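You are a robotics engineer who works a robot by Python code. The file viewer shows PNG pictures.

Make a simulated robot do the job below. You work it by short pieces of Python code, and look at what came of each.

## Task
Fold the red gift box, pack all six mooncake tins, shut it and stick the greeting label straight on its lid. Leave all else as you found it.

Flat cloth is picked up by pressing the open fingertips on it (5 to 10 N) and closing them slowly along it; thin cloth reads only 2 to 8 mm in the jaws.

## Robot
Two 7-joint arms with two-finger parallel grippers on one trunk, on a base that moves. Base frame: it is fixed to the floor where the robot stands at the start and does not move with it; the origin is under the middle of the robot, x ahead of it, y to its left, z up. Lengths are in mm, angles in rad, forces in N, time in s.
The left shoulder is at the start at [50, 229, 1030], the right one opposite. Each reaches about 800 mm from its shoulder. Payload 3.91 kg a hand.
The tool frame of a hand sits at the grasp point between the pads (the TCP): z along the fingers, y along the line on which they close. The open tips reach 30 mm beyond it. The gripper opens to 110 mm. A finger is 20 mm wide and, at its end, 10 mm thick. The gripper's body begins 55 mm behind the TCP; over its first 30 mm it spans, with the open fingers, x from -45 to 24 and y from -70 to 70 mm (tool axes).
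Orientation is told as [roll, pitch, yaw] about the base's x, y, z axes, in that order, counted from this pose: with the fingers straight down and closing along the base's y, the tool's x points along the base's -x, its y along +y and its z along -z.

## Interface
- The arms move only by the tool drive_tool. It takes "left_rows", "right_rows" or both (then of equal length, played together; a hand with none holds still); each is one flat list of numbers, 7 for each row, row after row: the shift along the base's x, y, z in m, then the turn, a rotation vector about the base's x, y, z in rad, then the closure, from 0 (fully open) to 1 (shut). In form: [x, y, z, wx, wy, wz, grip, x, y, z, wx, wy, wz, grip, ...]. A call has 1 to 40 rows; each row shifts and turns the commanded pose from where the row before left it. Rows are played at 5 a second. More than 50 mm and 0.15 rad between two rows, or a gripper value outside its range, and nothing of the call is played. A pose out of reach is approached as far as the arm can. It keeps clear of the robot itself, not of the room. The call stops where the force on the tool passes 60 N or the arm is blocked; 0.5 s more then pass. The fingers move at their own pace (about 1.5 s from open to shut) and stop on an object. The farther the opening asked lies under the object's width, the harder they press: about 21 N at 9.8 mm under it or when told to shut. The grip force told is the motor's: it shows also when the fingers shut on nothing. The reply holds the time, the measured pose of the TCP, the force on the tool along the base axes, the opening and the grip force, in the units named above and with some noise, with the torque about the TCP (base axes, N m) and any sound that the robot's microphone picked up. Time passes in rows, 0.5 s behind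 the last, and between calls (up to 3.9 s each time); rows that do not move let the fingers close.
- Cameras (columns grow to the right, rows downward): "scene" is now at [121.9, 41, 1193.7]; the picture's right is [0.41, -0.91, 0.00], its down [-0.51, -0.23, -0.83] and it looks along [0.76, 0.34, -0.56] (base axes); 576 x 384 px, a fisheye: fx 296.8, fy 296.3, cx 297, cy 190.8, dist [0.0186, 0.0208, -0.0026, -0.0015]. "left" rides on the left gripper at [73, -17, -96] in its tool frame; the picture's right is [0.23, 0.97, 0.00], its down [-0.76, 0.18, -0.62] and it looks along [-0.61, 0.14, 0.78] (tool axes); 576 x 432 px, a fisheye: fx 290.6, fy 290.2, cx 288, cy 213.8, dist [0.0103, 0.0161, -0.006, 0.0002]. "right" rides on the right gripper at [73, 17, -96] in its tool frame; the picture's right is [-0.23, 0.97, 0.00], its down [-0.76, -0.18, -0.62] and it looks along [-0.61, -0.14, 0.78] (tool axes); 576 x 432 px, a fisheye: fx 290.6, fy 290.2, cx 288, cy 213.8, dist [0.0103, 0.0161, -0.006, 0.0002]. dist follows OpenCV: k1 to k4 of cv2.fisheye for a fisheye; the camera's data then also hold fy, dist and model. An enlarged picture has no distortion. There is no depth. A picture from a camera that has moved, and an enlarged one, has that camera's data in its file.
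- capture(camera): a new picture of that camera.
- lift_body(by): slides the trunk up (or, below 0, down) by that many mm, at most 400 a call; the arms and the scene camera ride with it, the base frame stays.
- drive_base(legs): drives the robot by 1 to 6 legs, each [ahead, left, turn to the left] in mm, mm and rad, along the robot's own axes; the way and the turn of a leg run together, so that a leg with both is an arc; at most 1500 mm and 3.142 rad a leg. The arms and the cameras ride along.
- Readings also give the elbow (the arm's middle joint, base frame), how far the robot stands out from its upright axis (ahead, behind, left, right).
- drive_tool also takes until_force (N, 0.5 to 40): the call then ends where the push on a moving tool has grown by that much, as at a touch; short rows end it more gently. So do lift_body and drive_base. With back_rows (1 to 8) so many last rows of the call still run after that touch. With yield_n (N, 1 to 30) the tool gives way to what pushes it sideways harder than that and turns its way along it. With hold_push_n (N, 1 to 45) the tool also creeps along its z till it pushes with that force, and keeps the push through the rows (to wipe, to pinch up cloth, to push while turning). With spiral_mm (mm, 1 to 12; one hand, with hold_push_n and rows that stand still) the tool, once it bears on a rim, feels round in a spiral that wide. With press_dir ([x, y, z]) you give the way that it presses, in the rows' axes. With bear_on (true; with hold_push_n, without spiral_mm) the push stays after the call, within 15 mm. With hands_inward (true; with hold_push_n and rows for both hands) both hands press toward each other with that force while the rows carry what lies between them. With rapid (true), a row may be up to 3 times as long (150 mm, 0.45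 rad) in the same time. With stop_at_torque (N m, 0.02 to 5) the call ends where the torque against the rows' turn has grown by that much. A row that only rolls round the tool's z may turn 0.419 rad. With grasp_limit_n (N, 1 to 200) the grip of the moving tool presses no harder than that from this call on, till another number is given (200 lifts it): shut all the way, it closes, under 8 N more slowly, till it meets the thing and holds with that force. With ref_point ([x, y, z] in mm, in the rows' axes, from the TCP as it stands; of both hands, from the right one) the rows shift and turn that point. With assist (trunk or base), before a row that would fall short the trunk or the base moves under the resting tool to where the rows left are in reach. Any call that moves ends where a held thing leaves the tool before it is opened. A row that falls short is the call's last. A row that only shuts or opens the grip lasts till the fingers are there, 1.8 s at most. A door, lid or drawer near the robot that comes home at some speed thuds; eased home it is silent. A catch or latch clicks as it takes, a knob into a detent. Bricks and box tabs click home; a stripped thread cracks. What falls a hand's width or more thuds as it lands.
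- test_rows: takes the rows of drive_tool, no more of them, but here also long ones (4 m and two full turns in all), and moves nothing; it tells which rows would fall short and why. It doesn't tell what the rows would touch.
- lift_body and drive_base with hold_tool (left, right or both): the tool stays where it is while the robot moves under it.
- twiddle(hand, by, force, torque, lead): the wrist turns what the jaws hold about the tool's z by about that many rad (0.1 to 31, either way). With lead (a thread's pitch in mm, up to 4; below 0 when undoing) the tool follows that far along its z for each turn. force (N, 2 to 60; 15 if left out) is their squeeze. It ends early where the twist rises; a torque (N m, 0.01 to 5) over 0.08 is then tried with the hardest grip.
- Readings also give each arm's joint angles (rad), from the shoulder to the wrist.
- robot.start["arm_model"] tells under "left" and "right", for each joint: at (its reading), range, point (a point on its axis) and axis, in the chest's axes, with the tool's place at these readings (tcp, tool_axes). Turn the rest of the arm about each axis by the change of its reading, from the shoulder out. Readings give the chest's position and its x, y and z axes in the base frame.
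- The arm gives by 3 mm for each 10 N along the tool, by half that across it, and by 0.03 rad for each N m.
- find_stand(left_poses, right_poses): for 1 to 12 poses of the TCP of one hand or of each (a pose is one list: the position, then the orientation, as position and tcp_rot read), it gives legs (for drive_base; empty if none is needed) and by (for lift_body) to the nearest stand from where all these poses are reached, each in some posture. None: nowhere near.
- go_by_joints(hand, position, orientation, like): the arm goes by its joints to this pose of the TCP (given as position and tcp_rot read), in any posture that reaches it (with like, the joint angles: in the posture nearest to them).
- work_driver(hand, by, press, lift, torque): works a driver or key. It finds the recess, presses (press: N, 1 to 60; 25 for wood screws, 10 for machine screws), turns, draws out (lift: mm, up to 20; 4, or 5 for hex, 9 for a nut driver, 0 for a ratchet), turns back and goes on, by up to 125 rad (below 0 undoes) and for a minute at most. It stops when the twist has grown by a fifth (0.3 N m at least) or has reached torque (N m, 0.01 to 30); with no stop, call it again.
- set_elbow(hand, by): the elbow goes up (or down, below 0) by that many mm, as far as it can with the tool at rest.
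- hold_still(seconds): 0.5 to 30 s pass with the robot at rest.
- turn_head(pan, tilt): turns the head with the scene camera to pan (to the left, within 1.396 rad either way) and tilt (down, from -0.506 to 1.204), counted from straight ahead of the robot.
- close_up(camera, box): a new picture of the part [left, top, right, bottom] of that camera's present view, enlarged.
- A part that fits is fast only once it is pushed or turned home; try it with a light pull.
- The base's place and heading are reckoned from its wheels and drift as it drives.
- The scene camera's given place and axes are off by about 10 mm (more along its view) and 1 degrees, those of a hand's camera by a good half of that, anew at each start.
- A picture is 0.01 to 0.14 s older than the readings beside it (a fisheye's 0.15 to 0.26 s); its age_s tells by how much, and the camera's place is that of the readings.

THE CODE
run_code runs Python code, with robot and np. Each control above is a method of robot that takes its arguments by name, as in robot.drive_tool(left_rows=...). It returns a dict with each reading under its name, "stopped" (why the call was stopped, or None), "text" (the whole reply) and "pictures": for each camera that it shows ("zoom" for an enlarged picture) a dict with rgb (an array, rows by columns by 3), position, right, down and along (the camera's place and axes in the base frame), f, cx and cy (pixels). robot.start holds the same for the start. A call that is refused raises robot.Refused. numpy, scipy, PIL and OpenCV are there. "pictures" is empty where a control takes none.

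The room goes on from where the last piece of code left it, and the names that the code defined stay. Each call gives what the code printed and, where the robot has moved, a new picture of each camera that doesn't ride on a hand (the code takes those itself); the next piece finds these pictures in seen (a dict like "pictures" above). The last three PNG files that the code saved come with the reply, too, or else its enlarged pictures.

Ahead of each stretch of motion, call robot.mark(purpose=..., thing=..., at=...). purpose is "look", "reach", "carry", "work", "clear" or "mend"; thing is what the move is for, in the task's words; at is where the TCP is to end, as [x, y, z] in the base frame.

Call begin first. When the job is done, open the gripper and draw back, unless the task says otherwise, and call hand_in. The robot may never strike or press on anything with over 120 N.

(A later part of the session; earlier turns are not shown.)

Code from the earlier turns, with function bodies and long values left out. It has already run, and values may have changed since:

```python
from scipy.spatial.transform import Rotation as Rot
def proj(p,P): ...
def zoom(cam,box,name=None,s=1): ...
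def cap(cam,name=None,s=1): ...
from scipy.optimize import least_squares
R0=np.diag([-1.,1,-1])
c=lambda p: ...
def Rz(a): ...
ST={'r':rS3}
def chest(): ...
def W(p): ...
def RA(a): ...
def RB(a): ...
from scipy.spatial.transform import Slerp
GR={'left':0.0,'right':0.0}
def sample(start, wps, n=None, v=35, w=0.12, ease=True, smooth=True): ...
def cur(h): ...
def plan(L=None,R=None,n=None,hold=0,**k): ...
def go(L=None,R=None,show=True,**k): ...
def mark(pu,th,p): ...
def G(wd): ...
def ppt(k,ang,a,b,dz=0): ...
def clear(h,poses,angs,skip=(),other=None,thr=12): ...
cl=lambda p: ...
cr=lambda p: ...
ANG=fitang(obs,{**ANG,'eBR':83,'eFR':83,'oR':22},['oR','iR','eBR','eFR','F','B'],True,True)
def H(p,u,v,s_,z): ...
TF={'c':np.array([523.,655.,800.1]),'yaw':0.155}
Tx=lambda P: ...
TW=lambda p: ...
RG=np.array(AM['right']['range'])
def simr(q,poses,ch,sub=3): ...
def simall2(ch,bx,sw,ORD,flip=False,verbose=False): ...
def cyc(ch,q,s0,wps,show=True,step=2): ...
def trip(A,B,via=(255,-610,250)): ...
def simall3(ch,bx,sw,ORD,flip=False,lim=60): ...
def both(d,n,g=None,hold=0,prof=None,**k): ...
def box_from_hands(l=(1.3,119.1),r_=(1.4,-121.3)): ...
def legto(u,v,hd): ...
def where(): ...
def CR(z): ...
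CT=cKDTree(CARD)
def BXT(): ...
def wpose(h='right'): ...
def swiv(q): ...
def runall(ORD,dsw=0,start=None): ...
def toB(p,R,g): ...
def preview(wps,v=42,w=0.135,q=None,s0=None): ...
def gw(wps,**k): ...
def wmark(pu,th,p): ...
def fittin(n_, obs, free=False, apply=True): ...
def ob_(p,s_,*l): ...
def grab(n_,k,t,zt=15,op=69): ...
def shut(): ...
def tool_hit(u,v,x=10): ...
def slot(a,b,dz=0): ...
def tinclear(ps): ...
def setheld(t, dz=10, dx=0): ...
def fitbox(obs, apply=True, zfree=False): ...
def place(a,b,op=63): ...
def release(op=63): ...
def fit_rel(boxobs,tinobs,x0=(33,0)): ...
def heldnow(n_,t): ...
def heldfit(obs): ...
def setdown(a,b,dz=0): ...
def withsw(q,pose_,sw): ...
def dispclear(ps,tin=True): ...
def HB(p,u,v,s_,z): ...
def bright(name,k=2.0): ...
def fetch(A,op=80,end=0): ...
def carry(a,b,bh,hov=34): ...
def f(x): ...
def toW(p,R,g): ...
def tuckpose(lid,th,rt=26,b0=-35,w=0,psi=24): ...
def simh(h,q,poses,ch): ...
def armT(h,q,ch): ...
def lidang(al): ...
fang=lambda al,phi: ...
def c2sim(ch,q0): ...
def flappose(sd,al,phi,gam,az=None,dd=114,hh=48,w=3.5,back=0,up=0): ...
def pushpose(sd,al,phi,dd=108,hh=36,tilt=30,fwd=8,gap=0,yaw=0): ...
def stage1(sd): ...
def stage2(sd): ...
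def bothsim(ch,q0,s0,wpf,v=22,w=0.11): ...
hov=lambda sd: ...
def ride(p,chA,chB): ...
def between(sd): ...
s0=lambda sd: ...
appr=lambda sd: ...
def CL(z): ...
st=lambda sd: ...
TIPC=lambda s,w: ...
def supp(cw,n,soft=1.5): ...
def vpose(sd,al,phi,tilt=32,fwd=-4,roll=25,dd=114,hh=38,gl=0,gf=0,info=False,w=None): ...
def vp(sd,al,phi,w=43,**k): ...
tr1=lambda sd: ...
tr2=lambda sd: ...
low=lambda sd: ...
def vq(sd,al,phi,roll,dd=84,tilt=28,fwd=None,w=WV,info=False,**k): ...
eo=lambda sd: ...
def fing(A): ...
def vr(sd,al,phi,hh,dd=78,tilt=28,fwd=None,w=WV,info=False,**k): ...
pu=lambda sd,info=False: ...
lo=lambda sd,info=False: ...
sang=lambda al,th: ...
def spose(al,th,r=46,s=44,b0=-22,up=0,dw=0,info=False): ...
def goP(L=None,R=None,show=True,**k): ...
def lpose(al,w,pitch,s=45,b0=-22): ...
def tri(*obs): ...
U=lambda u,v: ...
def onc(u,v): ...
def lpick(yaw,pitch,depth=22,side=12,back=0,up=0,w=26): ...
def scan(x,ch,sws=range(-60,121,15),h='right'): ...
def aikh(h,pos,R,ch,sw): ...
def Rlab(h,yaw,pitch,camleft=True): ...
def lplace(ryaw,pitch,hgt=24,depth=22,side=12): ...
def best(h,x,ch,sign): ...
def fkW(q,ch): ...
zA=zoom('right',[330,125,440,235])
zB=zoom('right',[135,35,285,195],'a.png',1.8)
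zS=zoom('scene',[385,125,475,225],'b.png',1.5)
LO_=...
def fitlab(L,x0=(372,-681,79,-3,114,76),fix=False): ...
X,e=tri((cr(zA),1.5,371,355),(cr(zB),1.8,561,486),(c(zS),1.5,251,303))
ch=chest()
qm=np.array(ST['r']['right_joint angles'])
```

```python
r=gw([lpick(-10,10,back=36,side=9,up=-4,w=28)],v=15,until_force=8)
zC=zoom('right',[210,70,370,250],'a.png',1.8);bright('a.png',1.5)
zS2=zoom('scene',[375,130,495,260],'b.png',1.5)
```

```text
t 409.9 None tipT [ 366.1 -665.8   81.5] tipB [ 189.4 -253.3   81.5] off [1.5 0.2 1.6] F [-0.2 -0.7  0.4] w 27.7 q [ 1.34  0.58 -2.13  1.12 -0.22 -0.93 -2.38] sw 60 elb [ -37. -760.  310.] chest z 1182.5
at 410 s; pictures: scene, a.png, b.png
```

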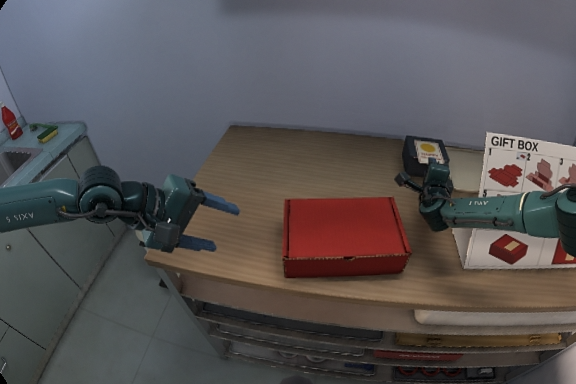

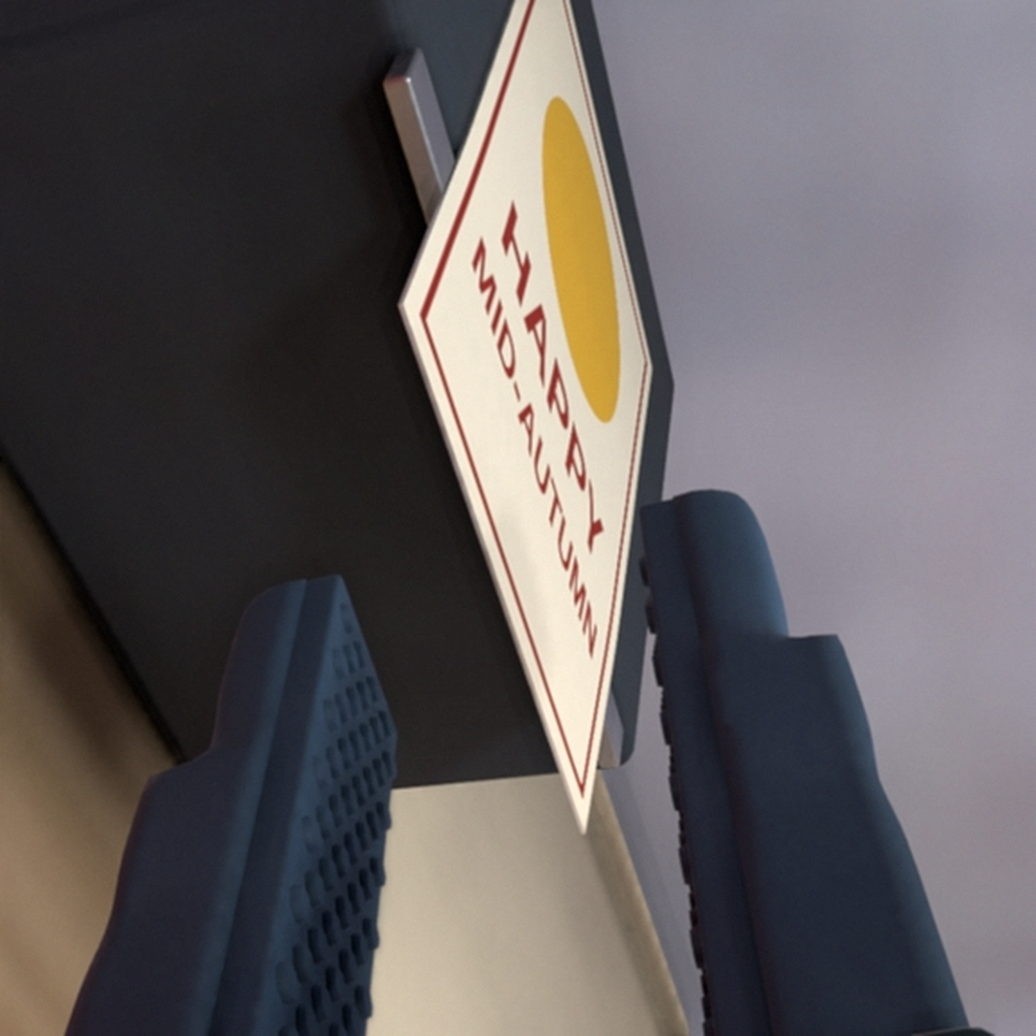

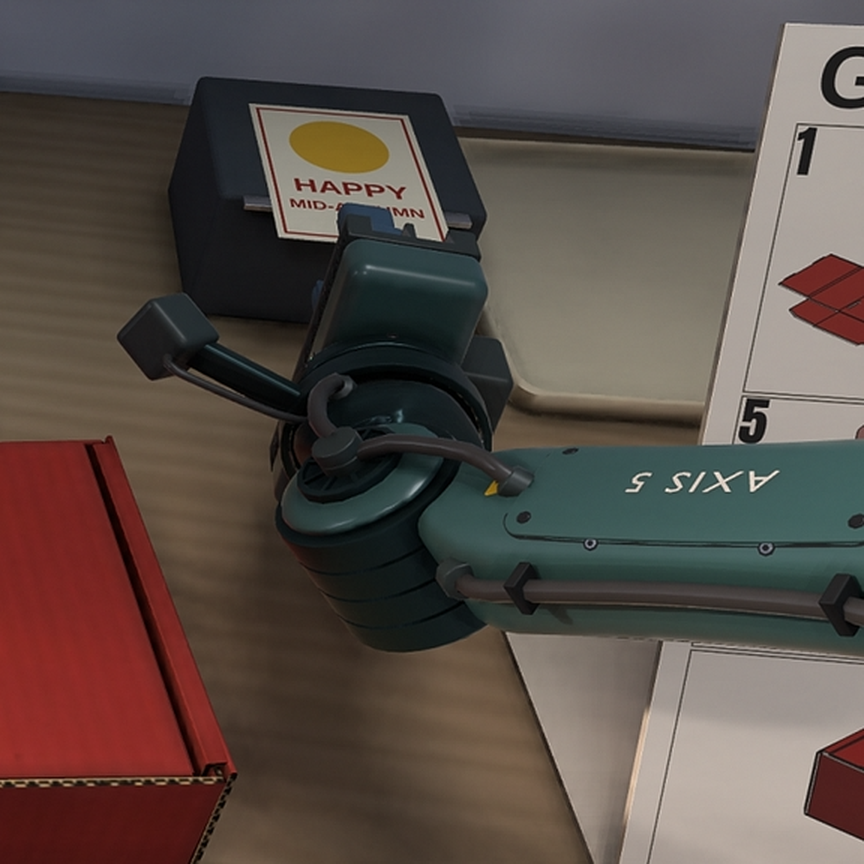

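```python
p,R=wpose()
def tweak(q,x):
    q=dict(q);M=np.c_[q['right'],q['down'],q['along']];D=M@Rot.from_rotvec(np.array(x[:3])/1000).as_matrix()
    q['right'],q['down'],q['along']=D.T
    if len(x)>3: q['position']=np.array(q['position'])+M@np.array(x[3:6])
    return q
for s in(1,-1): print(((proj(cr(zC),p+R@[9.5,s*13.85,30])+0.5)*1.8-0.5).round(0),((proj(cr(zC),p+R@[-9.5,s*13.85,30])+0.5)*1.8-0.5).round(0))
OB=[(cr(zA),1.5,(1,1),594,305),(cr(zA),1.5,(1,-1),548,584),(cr(zA),1.5,(0,1),295,441),(cr(zA),1.5,(0,-1),270,745),(cr(zB),1.8,(1,1),740,311),(cr(zB),1.8,(1,-1),873,643),(cr(zB),1.8,(0,1),543,644),(cr(zC),1.8,(0,1),402,304),(cr(zC),1.8,(0,-1),585,832),(cr(zC),1.8,(1,-1),652,364)]
OS=[(c(zS2),1.5,(1,1),249,104),(c(zS2),1.5,(1,-1),408,116),(c(zS2),1.5,(0,1),278,238)]
def f(x):
    e=[];lab=lambda i,j:TW(x[:3]+Rz(np.radians(x[3]))@[i*x[4],j*x[5]/2,0])
    er=lambda q,s_,X,u,v:((proj(q,X)+0.5)*s_-0.5-[u,v])/q['f']/s_*np.linalg.norm(X-q['position'])
    for q,s_,(i,j),u,v in OB: e+=list(er(tweak(q,x[6:12]),s_,lab(i,j),u,v))
    for q,s_,(i,j),u,v in OS: e+=list(0.4*er(q,s_,lab(i,j),u,v))
    for s,u,v in((1,641,506),(-1,339,576)): e+=list(er(tweak(cr(zC),x[6:12]),1.8,p+R@[9.5,s*13.85,30],u,v))
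    return np.r_[e,(x[4:6]-[114.3,76.2])*0.3,x[6:9]*0.03,x[9:12]*0.2]
o=least_squares(f,np.r_[377,-680,77,-3,114,76,np.zeros(6)+1e-3]);print(o.x.round(1),o.fun.round(1));XC=o.x[6:12]
q=tweak(cr(zC),XC);print('bar',Tx(H(q,407,77,1.8,800.1+o.x[2]-1.5)).round(1),'tip',Tx(p+30*R[:,2]).round(1))
```

```text
[651. 510.] [683. 672.]
[374. 572.] [426. 726.]
[ 383.  -679.    75.4   -3.5  116.9   75.2   19.4  -19.1    9.4    4.7
    3.     2.4] [-0.1  0.2  0.4 -0.6  0.2  0.4  0.   0.  -0.2  0.1 -0.7 -0.9  0.2 -1.2
  0.4  0.7  0.5  0.6 -0.4  1.9 -0.3 -0.4 -0.8 -0.1 -0.7 -0.3 -1.2 -0.3
  1.2 -0.7  0.8 -0.3  0.6 -0.6  0.3  0.9  0.6  0.5]
bar [ 415.6 -631.8   73.9] tip [ 366.1 -665.8   81.5]
at 410 s; pictures: none, as the robot has not moved
```

```python
LC=np.array([380.5,-679.5,74.8]);LY=-3.5
r=gw([lpick(-10,10,side=8,w=28)],v=10,until_force=4)
r=shut()
zD=zoom('right',[210,70,370,250],'a.png',1.8);bright('a.png',1.5)
zS3=zoom('scene',[390,130,470,200],'b.png',1.5)
```

```text
t 411.9 None tipT [ 401.8 -672.4   73. ] tipB [ 223.8 -264.9   73. ] off [-1.2  0.3 -1.9] F [-0.1 -0.1 -0.5] w 27.7 q [ 1.28  0.47 -2.11  0.83 -0.24 -0.77 -2.33] sw 59 elb [ -31. -729.  293.] chest z 1182.5
w 0.0 F [-1.3, -0.3, 6.8] gF 20.9 None
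at 413 s; pictures: scene, a.png, b.png
```

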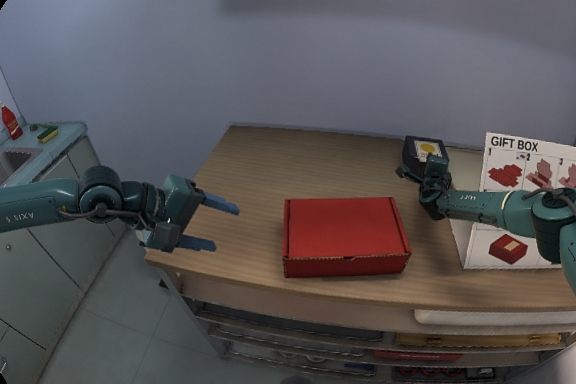

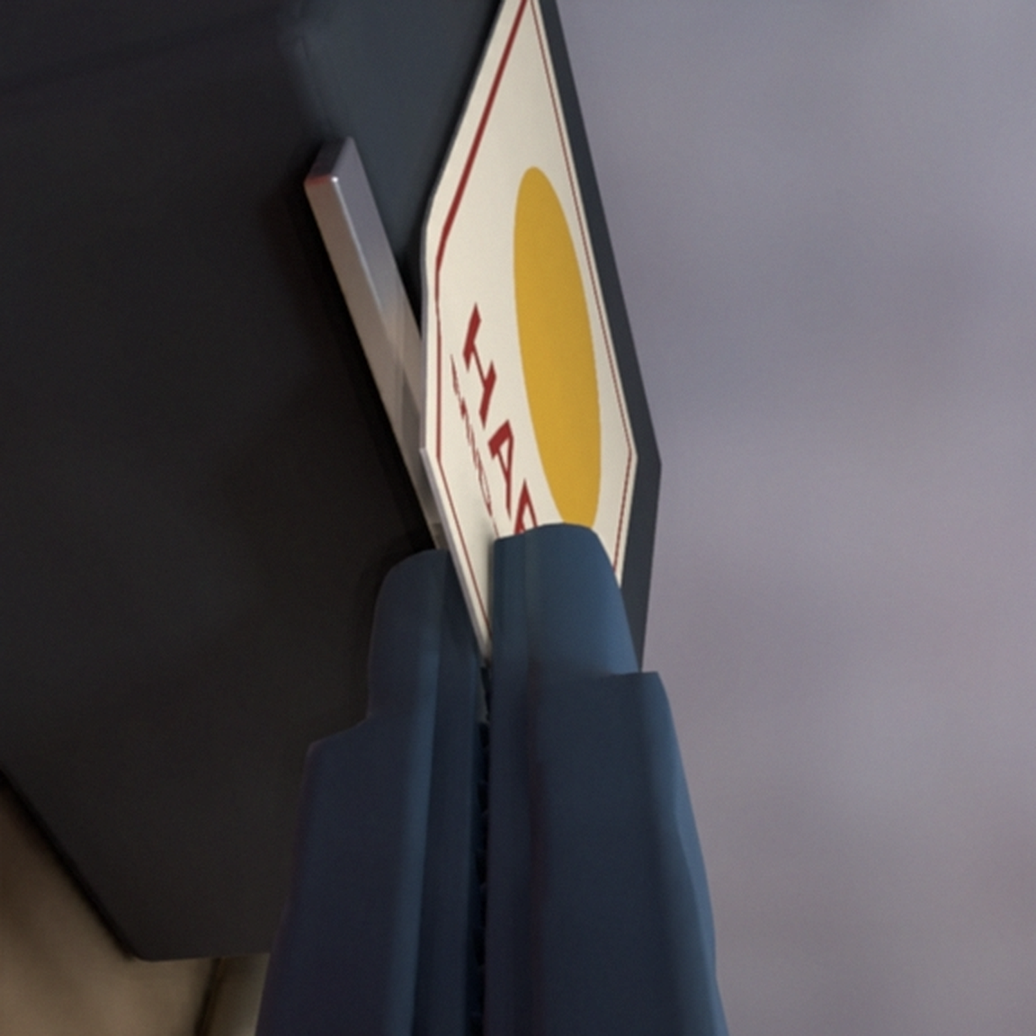

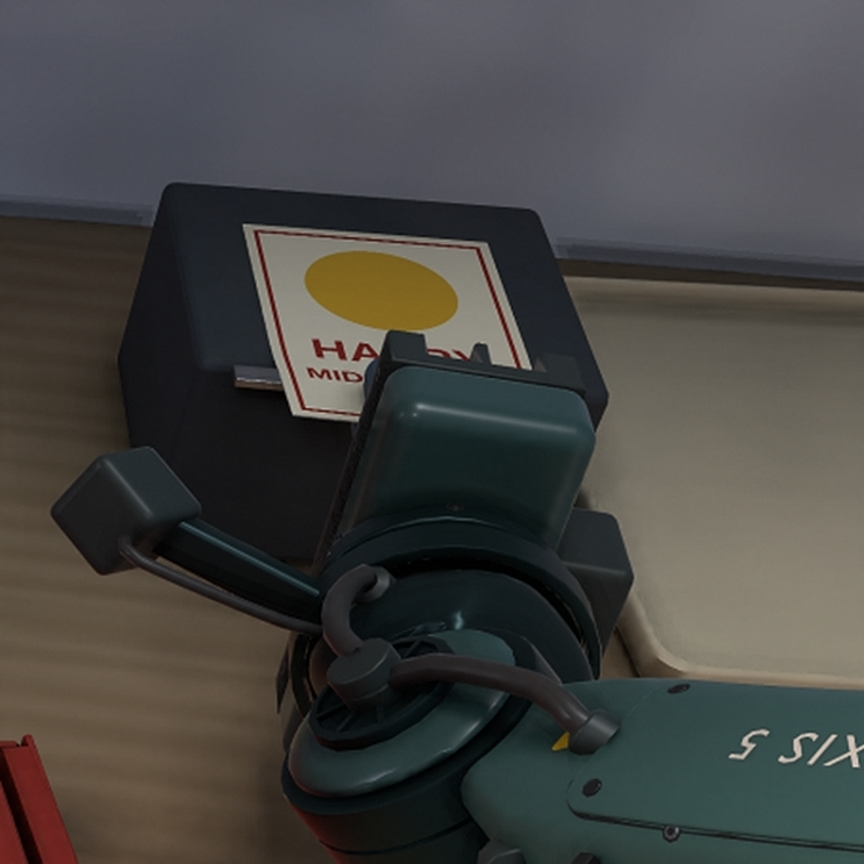

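```python
p,R=wpose()
wmark('work','peel the greeting label off the dispenser',p+[0,0,60])
r=gw([(p+Rz(TF['yaw'])@[1.5,0,16],R,1.0)],v=5,until_force=14)
zD=zoom('right',[190,20,410,260],'a.png',1.8);bright('a.png',1.5)
zS3=zoom('scene',[390,125,470,195],'b.png',1.5)
```

```text
t 413.9 None tipT [ 404.6 -671.7   90.2] tipB [ 226.6 -264.6   90.2] off [ 1.5  1.6 -4. ] F [ 1.2 -0.8  0.1] w 0.1 q [ 1.32  0.5  -2.1   0.89 -0.21 -0.78 -2.37] sw 60 elb [ -31. -738.  303.] chest z 1183.0
at 414 s; pictures: scene, a.png, b.png
```

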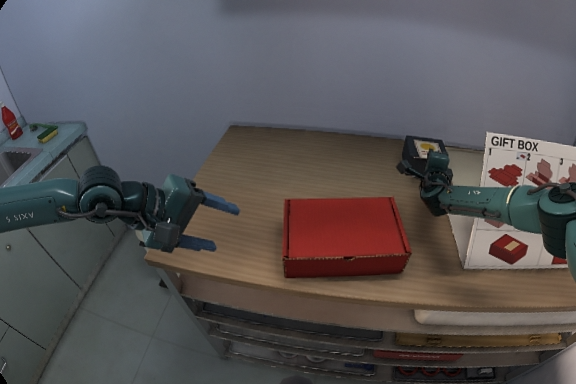

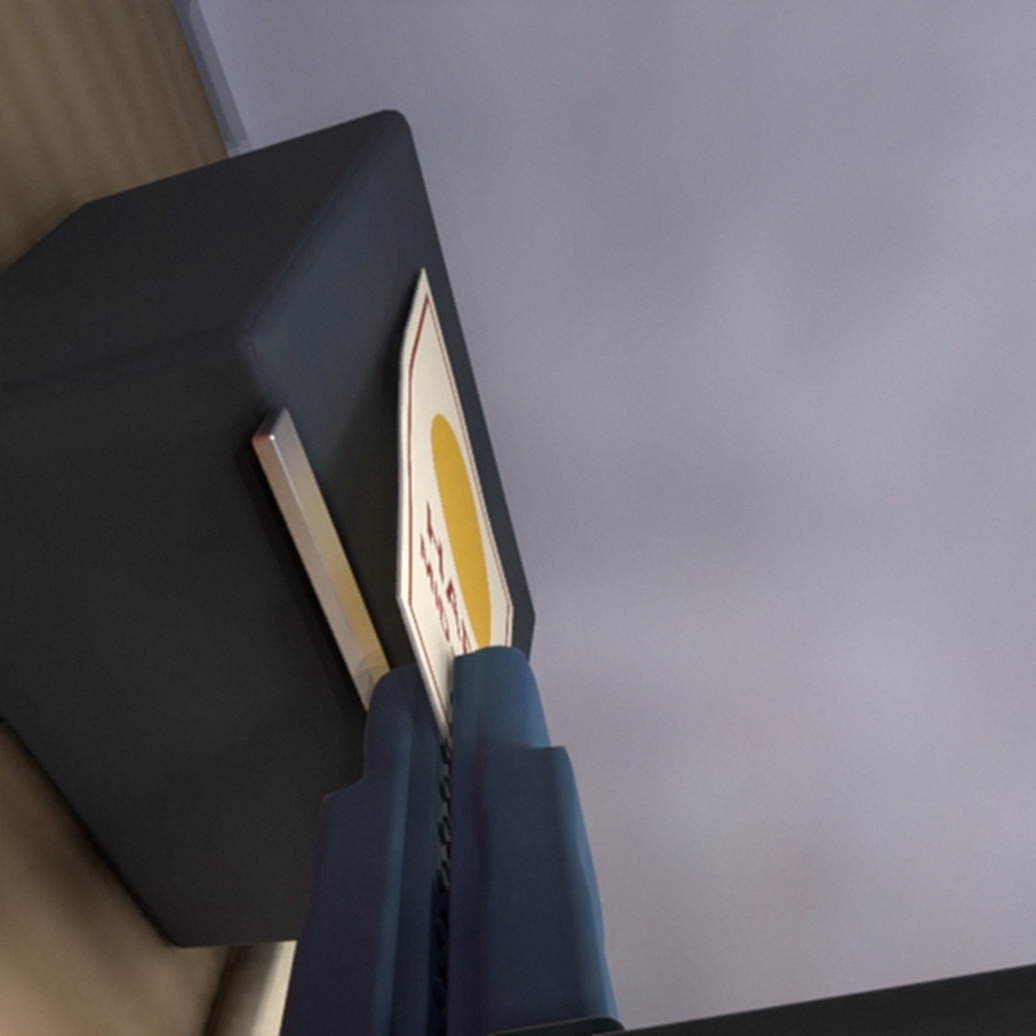

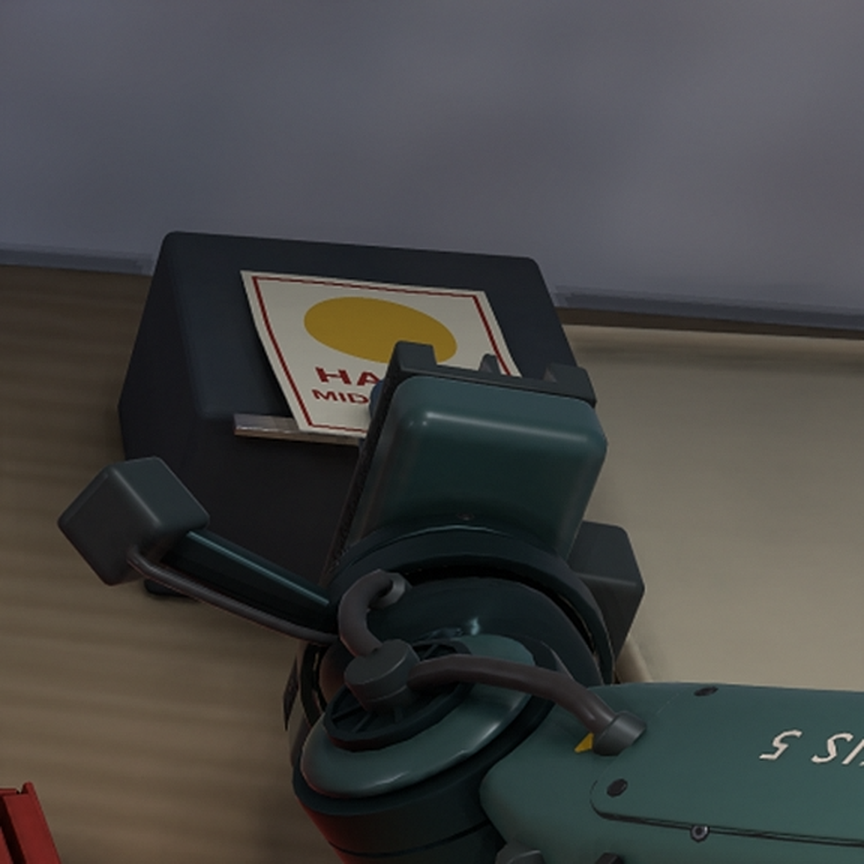

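```python
p,R=wpose()
r=gw([(p+Rz(TF['yaw'])@[3,0,22],R,1.0),(p+Rz(TF['yaw'])@[0,4,58],R,1.0)],v=8,until_force=7)
zD=zoom('right',[170,0,410,260],'a.png',1.8);bright('a.png',1.5)
zS3=zoom('scene',[390,115,480,195],'b.png',1.5);pl=cap('left','c.png',1.6)
```

```text
t 416.7 None tipT [ 405.2 -669.   147.7] tipB [ 227.6 -262.   147.7] off [ 0.8 -1.1 -0.5] F [-0.1  0.5  1. ] w 0.1 q [ 1.45  0.58 -2.09  1.07 -0.11 -0.82 -2.52] sw 63 elb [ -28. -761.  340.] chest z 1183.0
at 417 s; pictures: scene, a.png, b.png, c.png
```

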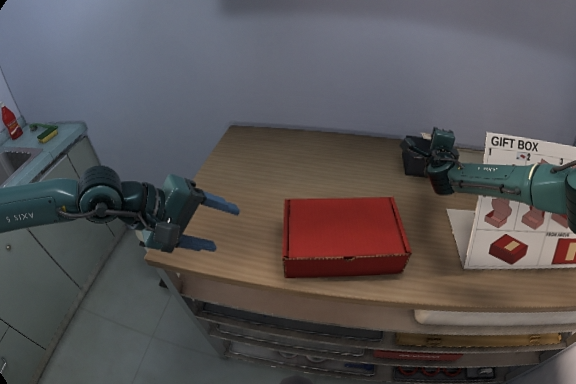

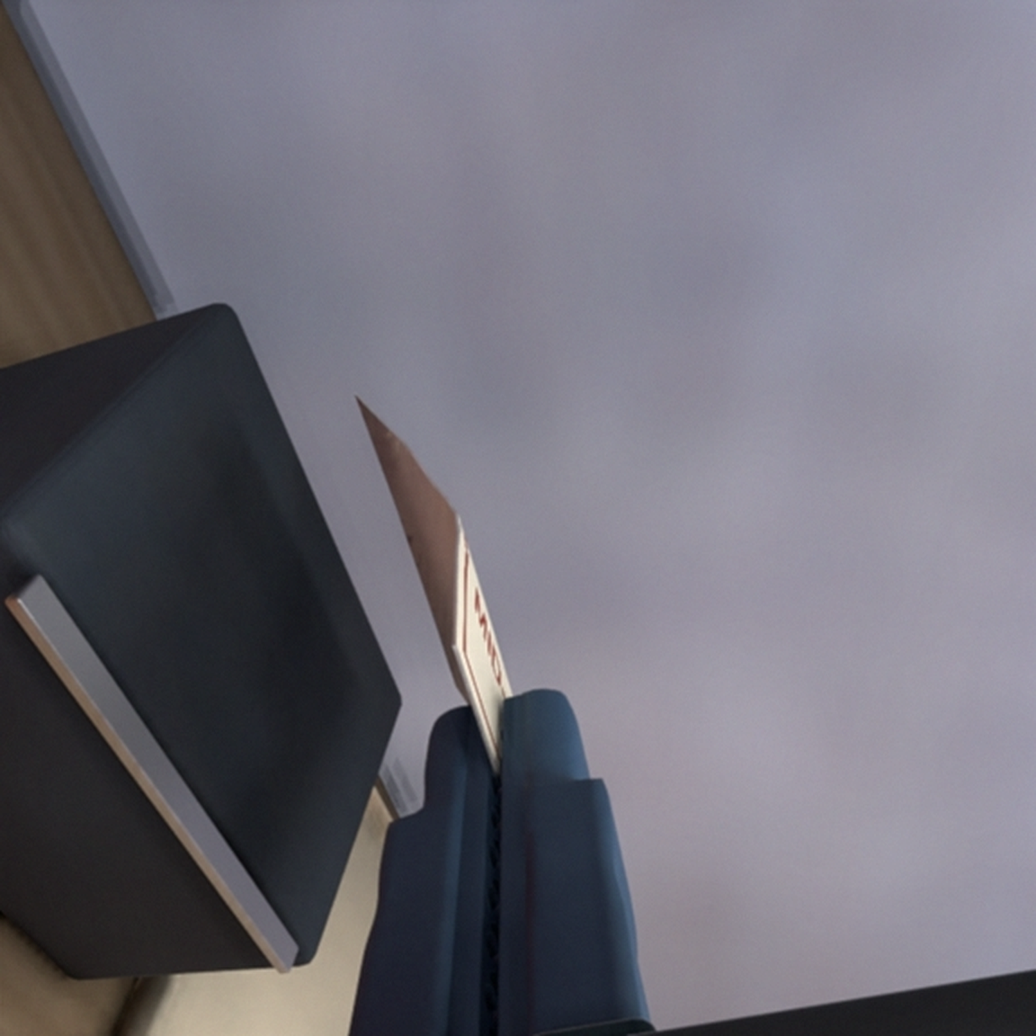

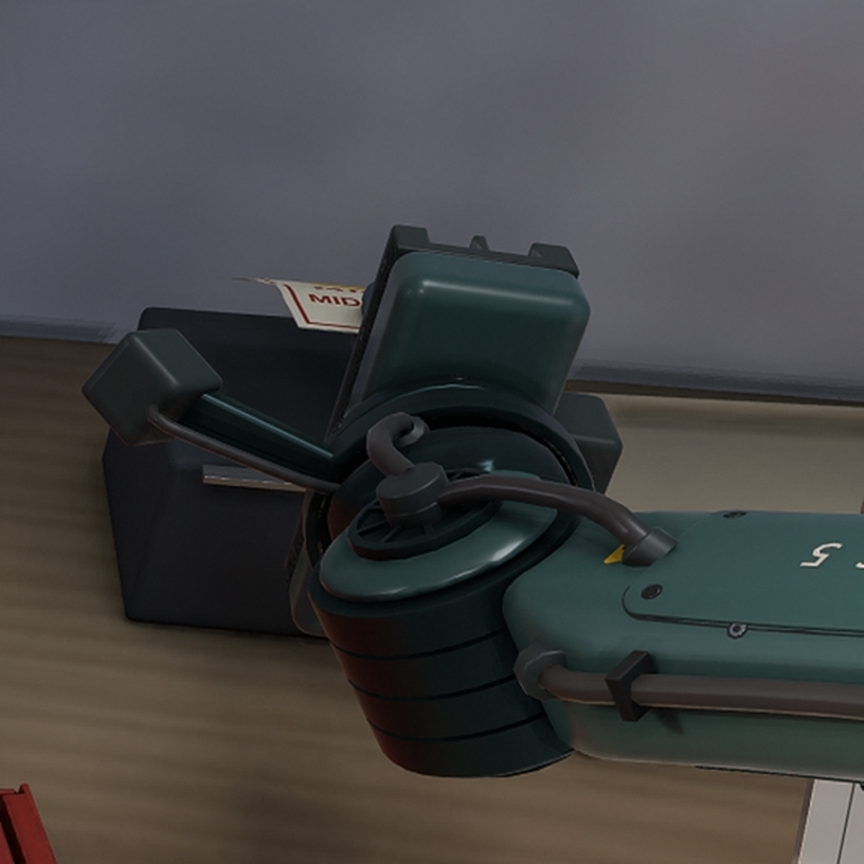

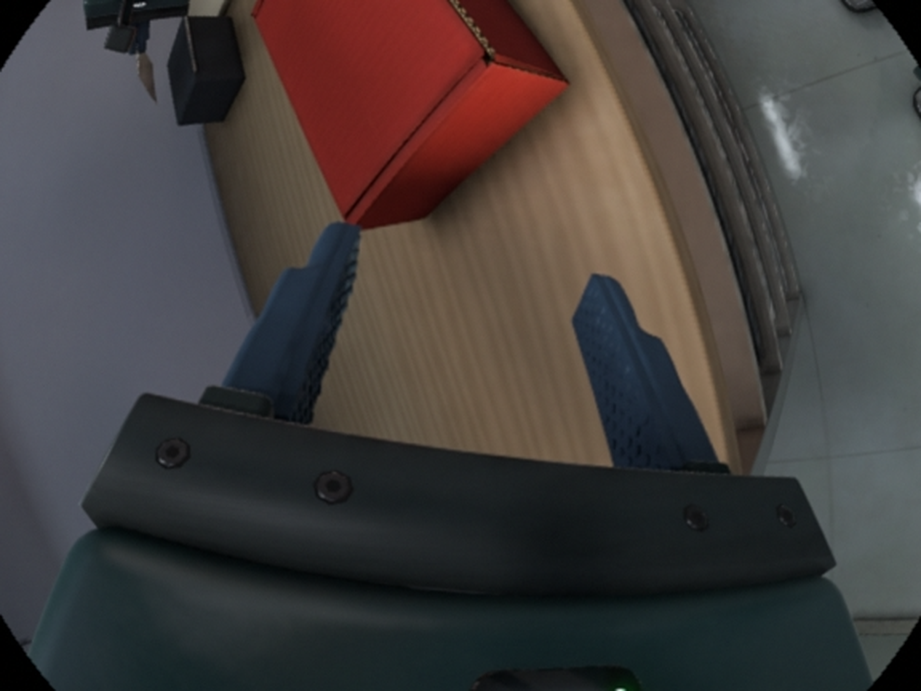

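```python
pk=lpick(-10,10,side=8);Rl0=Rz(TF['yaw']+np.radians(LY));tip0=pk[0]+30*pk[1][:,2]
RREL=Rl0.T@pk[1]      # hand orientation in the label's frame
def hpose(a,b,z,dyaw=0,dp=0):
    R=Rz(np.radians(dyaw))@RB(dp)@RREL;return np.array([a,b,z])-30*R[:,2],R,1.0
def Lpress(a,b,z,tilt=26,fwd=14,roll=0,w=0):
    R=RB(-fwd)@RA(-tilt)@Rz(np.radians(90-roll))@R0;return np.array([a,b,z])-30*R[:,2],R,G(w)
print(RREL[:,2].round(2),(RB(5)@RREL)[:,2].round(2))
hv=hpose(-33,-12,140);pR,RR_,_=cur('right');Rm=Slerp([0,1],Rot.from_matrix([RR_,hv[1]]))
Rw=[(pR+(hv[0]-pR)*0.2+[0,8,26],Rm(0.2).as_matrix(),1.0),(pR+(hv[0]-pR)*0.72+[0,0,30],Rm(0.75).as_matrix(),1.0),hv]
Lw=[(cur('left')[0]+[50,-60,45],Slerp([0,1],Rot.from_matrix([cur('left')[1],Lpress(0,0,0)[1]]))(0.45).as_matrix(),G(35)),Lpress(50,45,160)]
rows,ps=plan(Lw,Rw,v=30,w=0.1);ch=chest();print(len(ps['left']))
for h,ext in(('left',[Lpress(40,-20,75),Lpress(-50,-20,75),Lpress(-50,-52,75),Lpress(50,-52,75)]),('right',[hpose(-36,-12,93),hpose(-100,-12,100)])):
    P=[toW(*p) for p in ps[h]+sample(ps[h][-1],ext,v=20)];Q,Er=simh(h,ST['r'][h+'_joint angles'],[p[:2] for p in P],ch);mg=np.minimum(Q-RG[:,0],RG[:,1]-Q)
    print(h,Er.max().round(1),mg.min(0).round(2),Q[len(ps[h])-1].round(2),Q[-1].round(2),armT(h,Q[-1],ch)[1].round(0).tolist())
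    if h=='right':
        dispclear(P,False);t=np.linspace(0,1,20)[:,None];print(np.round([CT.query(a[1]+(a[2]-a[1])*t)[0].min() for a in(armT('right',q,ch)[0] for q in Q)]))
clear('right',ps['right'],ANG,thr=30,other=ps['left']);clear('left',ps['left'],ANG,thr=30)
clear('right',[hpose(-36,-12,93)],ANG,thr=15,other=Lpress(38,-20,78))
print(robot.test_rows(**rows)['text'])
```

```text
[ 0.98 -0.11 -0.17] [ 0.96 -0.11 -0.26]
14
left 0.9 [1.17 0.27 0.49 0.44 1.25 1.15 1.47] [ 1.68  0.21 -1.86  1.22 -1.28  0.86 -0.71] [ 1.48 -0.13 -1.88  0.83 -1.32  0.79 -0.74] [[50.0, 229.0, 0.0], [353.0, 170.0, -35.0], [537.0, -53.0, -116.0]]
right 0.2 [1.42 0.78 0.33 0.39 2.55 0.01 0.36] [ 1.38  0.44 -2.13  2.07 -0.19 -1.8  -2.62] [ 1.23  0.38 -2.23  2.13 -0.31 -2.   -2.57] [[50.0, -229.0, 0.0], [323.0, -330.0, -109.0], [219.0, -83.0, -245.0]]
hand-dispenser 26@0 hand-card 40@0
[ 96. 119. 141. 163. 183. 204. 223. 241. 256. 267. 273. 273. 267. 263.
 260. 256. 255. 254. 253. 252. 251.]
   clear
   clear
   ('f+', 'other') rows 0 - 0 min (0, 28.8)
   ('f-', 'F') rows 0 - 0 min (0, 10.9)
   ('f-', 'lid') rows 0 - 0 min (0, 9.4)
   ('f-', 'tuck') rows 0 - 0 min (0, 12.2)
every row is in reach
at 417 s; pictures: scene
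```

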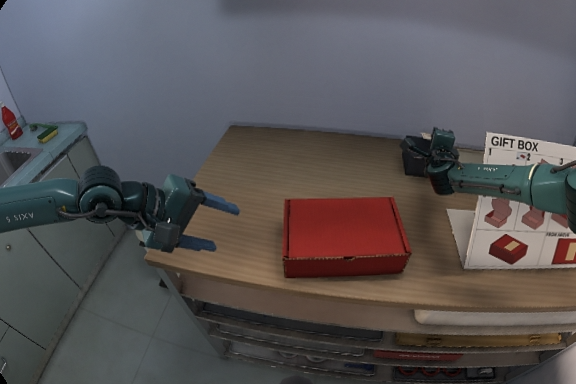

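```python
mark('carry','greeting label onto the lid',hpose(-36,-12,93)[0])
r=go(L=Lw,R=Rw,v=30,w=0.1)
z1=zoom('scene',[270,150,430,300],'a.png',1.8)
pl=cap('left','b.png',1.8);zr=zoom('right',[150,0,430,280],'c.png',1.6)
```

```text
t 420.4 stopped: None
  left tcp [ 45.1  58.1 185. ] tip [ 51.7  45.  158.8] z [ 0.22 -0.44 -0.87] F [0.  0.1 0.7] w 0.0 gF 16.4 q [ 1.66  0.22 -1.83  1.22 -1.32  0.88 -0.7 ] elb [-181.  372.  406.]
  right tcp [-63.7  -8.1 144.6] tip [-34.3 -11.3 139.4] z [ 0.98 -0.11 -0.17] F [-0.5  0.1 -0.8] w 0.1 gF 21.3 q [ 1.38  0.43 -2.14  2.07 -0.18 -1.81 -2.61] elb [-200. -248.  320.]
  > left joints allow a turn about the tool's z of: [2.269, -4.189]
  > right joints allow a turn about the tool's z of: [6.283, -0.873]
  > stops so far: 1
at 420 s; pictures: scene, a.png, b.png, c.png
```

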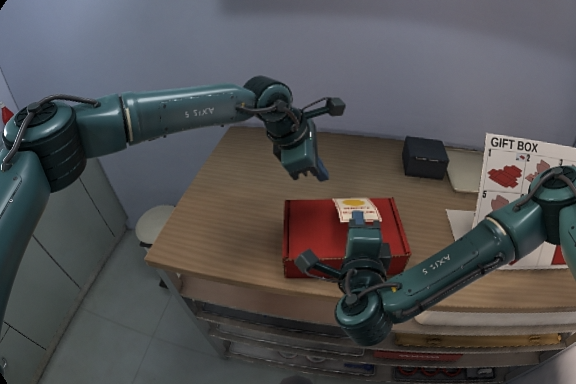

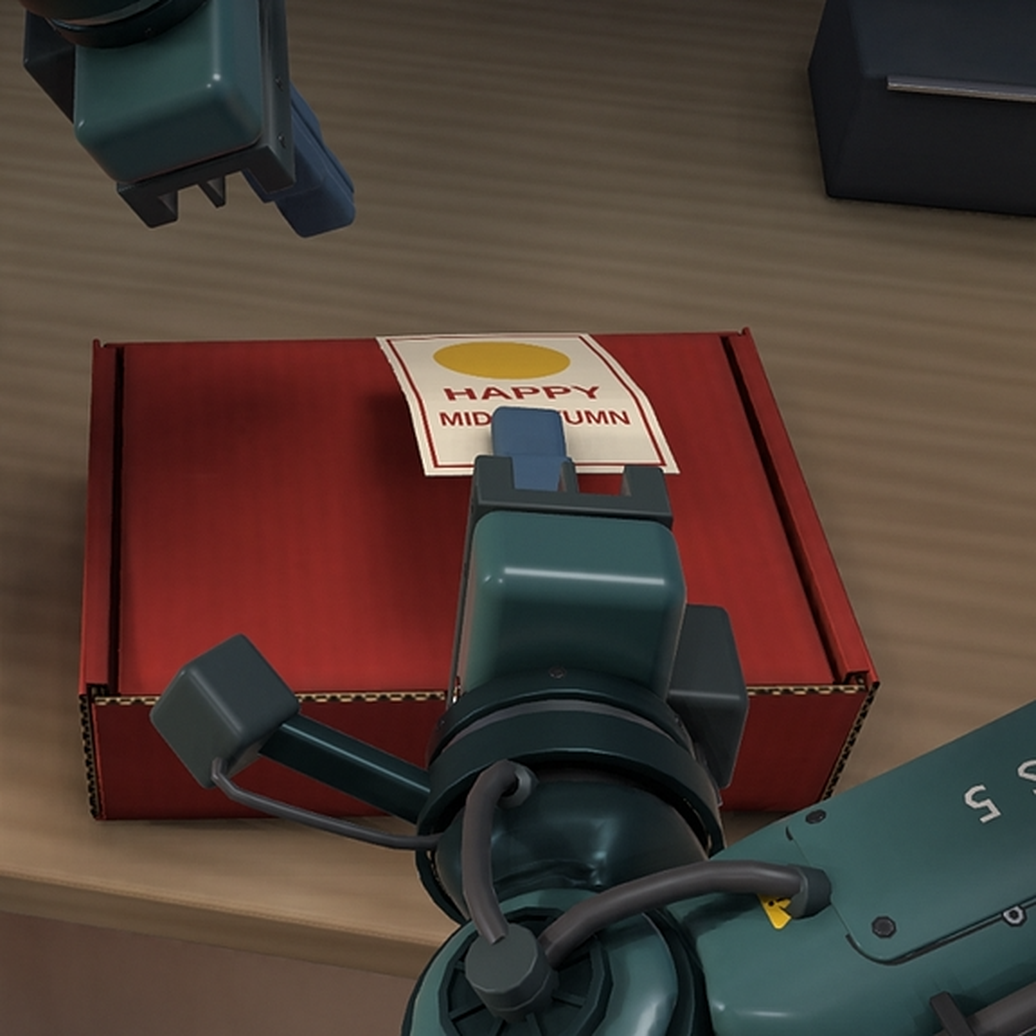

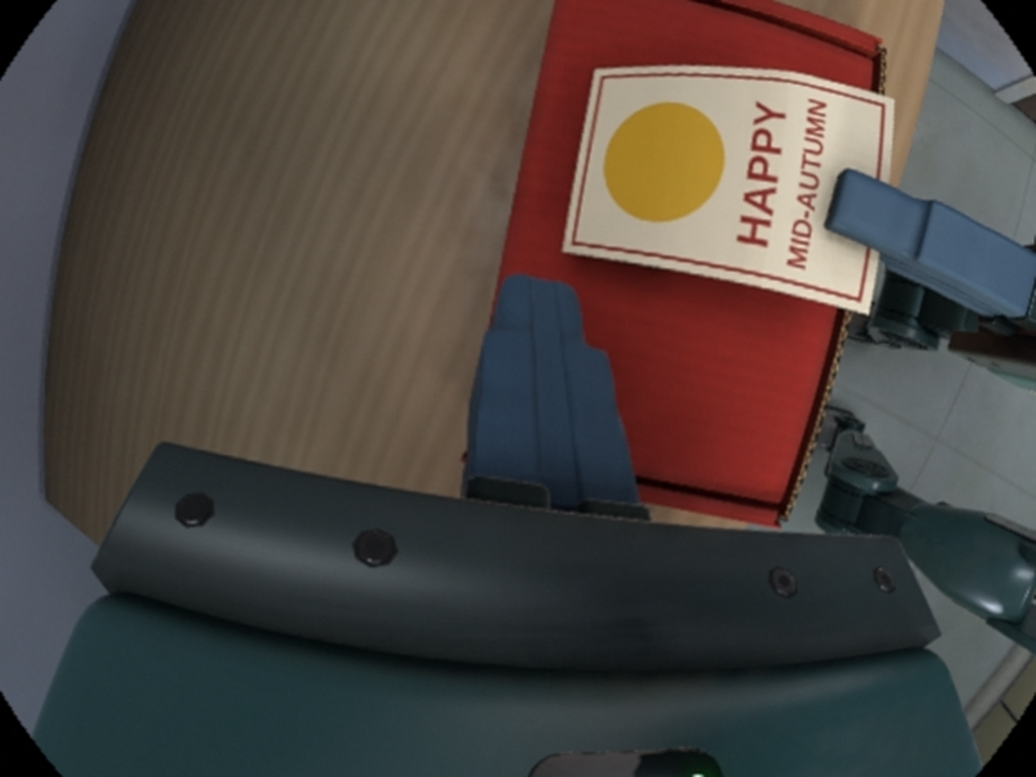

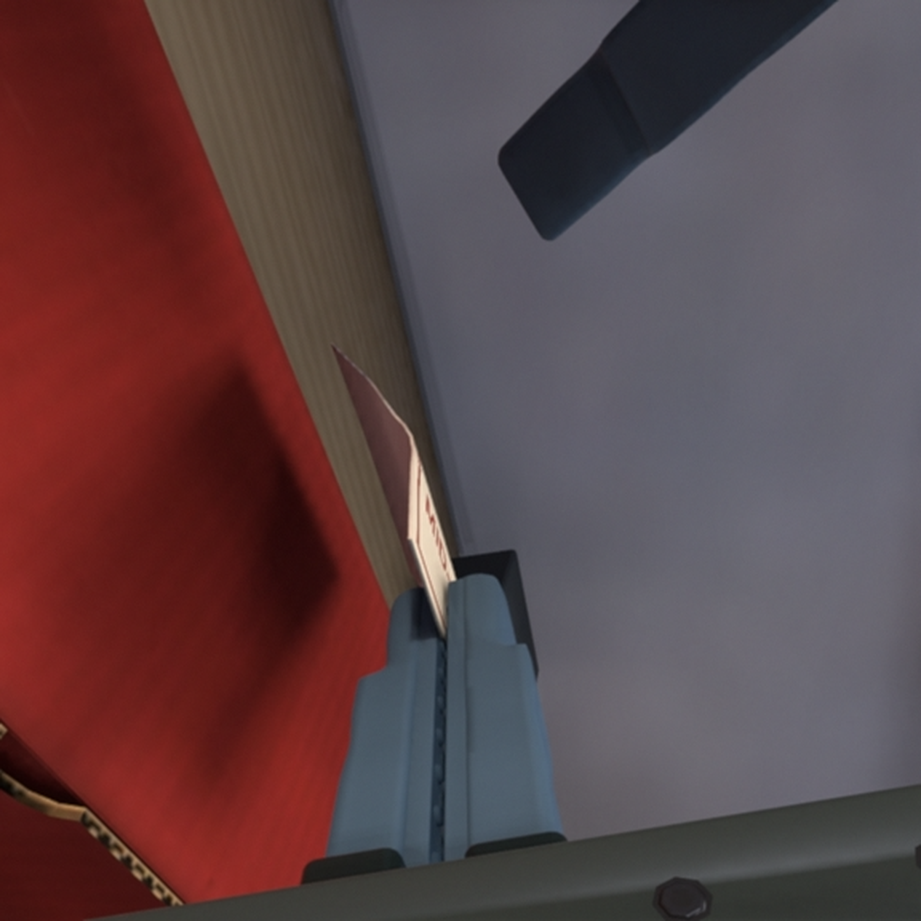

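```python
def bundle(cams,known,unk,x0):
    nc=len(cams);names=list(x0)
    def f(x):
        C=[tweak(cams[i][0],x[6*i:6*i+6]) for i in range(nc)];P=dict(zip(names,x[6*nc:].reshape(-1,3)));e=[]
        for i,X,u,v in known+[(i,P[k],u,v) for i,k,u,v in unk]:
            q=C[i];s_=cams[i][1];Xw=W(X);e+=list(((proj(q,Xw)+0.5)*s_-0.5-[u,v])/q['f']/s_*np.linalg.norm(Xw-q['position']))
        return np.r_[e,(x[:6*nc].reshape(-1,6)*[.03,.03,.03,.15,.15,.15]).ravel()]
    o=least_squares(f,np.r_[np.zeros(6*nc)+1e-3,np.ravel([x0[k] for k in names])]);print('res',o.fun[:-6*nc].round(1));print(o.x[:6*nc].reshape(-1,6).round(0))
    P=dict(zip(names,o.x[6*nc:].reshape(-1,3)));print({k:v.round(1) for k,v in P.items()});return P,o.x[:6*nc].reshape(-1,6)
K=lambda k,a,b,dz=0:ppt(k,ANG,a,b,dz)
cams=[(c(z1),1.8),(cl(pl),1.8),(cr(zr),1.6)]
known=[(0,K('F',-152.5,121.5),92,700),(0,K('F',-152.5,-121.5),868,689),(0,K('F',-80,121.5,-1.4),105,818),(0,K('oL',80.5,198),96,341),(0,K('oR',80.5,-198),746,328),
(1,K('oL',-80.5,198),779,524),(1,K('oR',-80.5,-198),882,42),(1,K('oL',80.5,198),463,459)]
p,R,_=cur('right');known+=[(2,p+R@[9.5,0,30],447,582)]
unk=[(0,'FL',425,475),(0,'FR',679,472),(0,'BL',376,337),(0,'BR',588,334),(1,'BL',563,252),(1,'BR',595,69),(1,'FR',894,98),(1,'FL',867,314),(2,'BL',332,345),(2,'FL',409,538)]
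P,tw=bundle(cams,known,unk,dict(FL=(-55,18,143),FR=(-55,-58,143),BL=(50,18,105),BR=(50,-58,105)))
d=lambda a,b:P[a]-P[b]
print('yaw of edges',[round(np.degrees(np.arctan2(d(*k)[1],d(*k)[0])),1) for k in(('BL','FL'),('BR','FR'),('FL','FR'),('BL','BR'))],[round(np.linalg.norm(d(*k)),1) for k in(('BL','FL'),('BR','FR'),('FL','FR'),('BL','BR'))])
```

```text
res [ 0.4 -0.4 -0.  -0.7 -0.5  0.4  0.3 -0.3  0.5  0.3  0.6  0.6 -0.2 -0.1
 -0.  -0.1 -0.7 -0.3 -0.4  0.5  0.3 -0.2 -0.4  0.1 -0.2  0.1  0.1 -0.5
  0.  -0.2 -0.1  0.3 -0.5 -0.   0.1 -0.   0.7  0.3]
[[ -4.   2.   2.  -2.  -3.  -1.]
 [-24.  14.  -4.  -3.  -6.  -4.]
 [  9. -11.   8.   2.   1.   3.]]
{'FL': array([-52.5,  19.6, 143.2]), 'FR': array([-51.3, -57.6, 142.2]), 'BL': array([ 52.3,  22. , 100.9]), 'BR': array([ 54.2, -55.3,  98.8])}
yaw of edges [np.float64(1.3), np.float64(1.2), np.float64(90.9), np.float64(91.4)] [np.float64(113.0), np.float64(114.1), np.float64(77.2), np.float64(77.4)]
at 420 s; pictures: none, as the robot has not moved
```

```python
Rc=Rz(np.radians(-1.2))@cur('right')[1]
hp=lambda a,z:(np.array([a,-12.9,z])-30*Rc[:,2],Rc,1.0)
b_=sample(cur('right'),[hp(-30,124)],n=3)+[hp(-30,119),hp(-30,114.5),hp(-32,109),hp(-34,104),hp(-35.3,98),hp(-36.2,94),hp(-36.5,92.5)]
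a_=sample(cur('left'),[Lpress(46,0,138),Lpress(42,-22,104)],n=len(b_))
r=goP(a_,b_)
z1=zoom('scene',[270,160,430,300],'a.png',1.8)
pl=cap('left','b.png',1.8);zr=zoom('right',[150,0,430,280],'c.png',1.6)
```

```text
t 422.8 stopped: None
  left tcp [ 34.6  -8.4 130.5] tip [ 40.9 -21.5 104.3] z [ 0.21 -0.44 -0.87] F [-1.  -0.6  0.1] w 0.0 gF 16.4 q [ 1.55  0.02 -1.86  1.05 -1.37  0.81 -0.65] elb [-177.  311.  373.]
  right tcp [-65.8  -8.9  98.4] tip [-36.5 -12.7  93.1] z [ 0.98 -0.13 -0.18] F [ 0.5 -0.2  0.4] w 0.1 gF 20.4 q [ 1.28  0.38 -2.18  1.95 -0.24 -1.8  -2.55] elb [-205. -237.  287.]
  > left joints allow a turn about the tool's z of: [2.269, -4.014]
  > right joints allow a turn about the tool's z of: [6.283, -0.873]
  > stops so far: 1
at 423 s; pictures: scene, a.png, b.png, c.png
```

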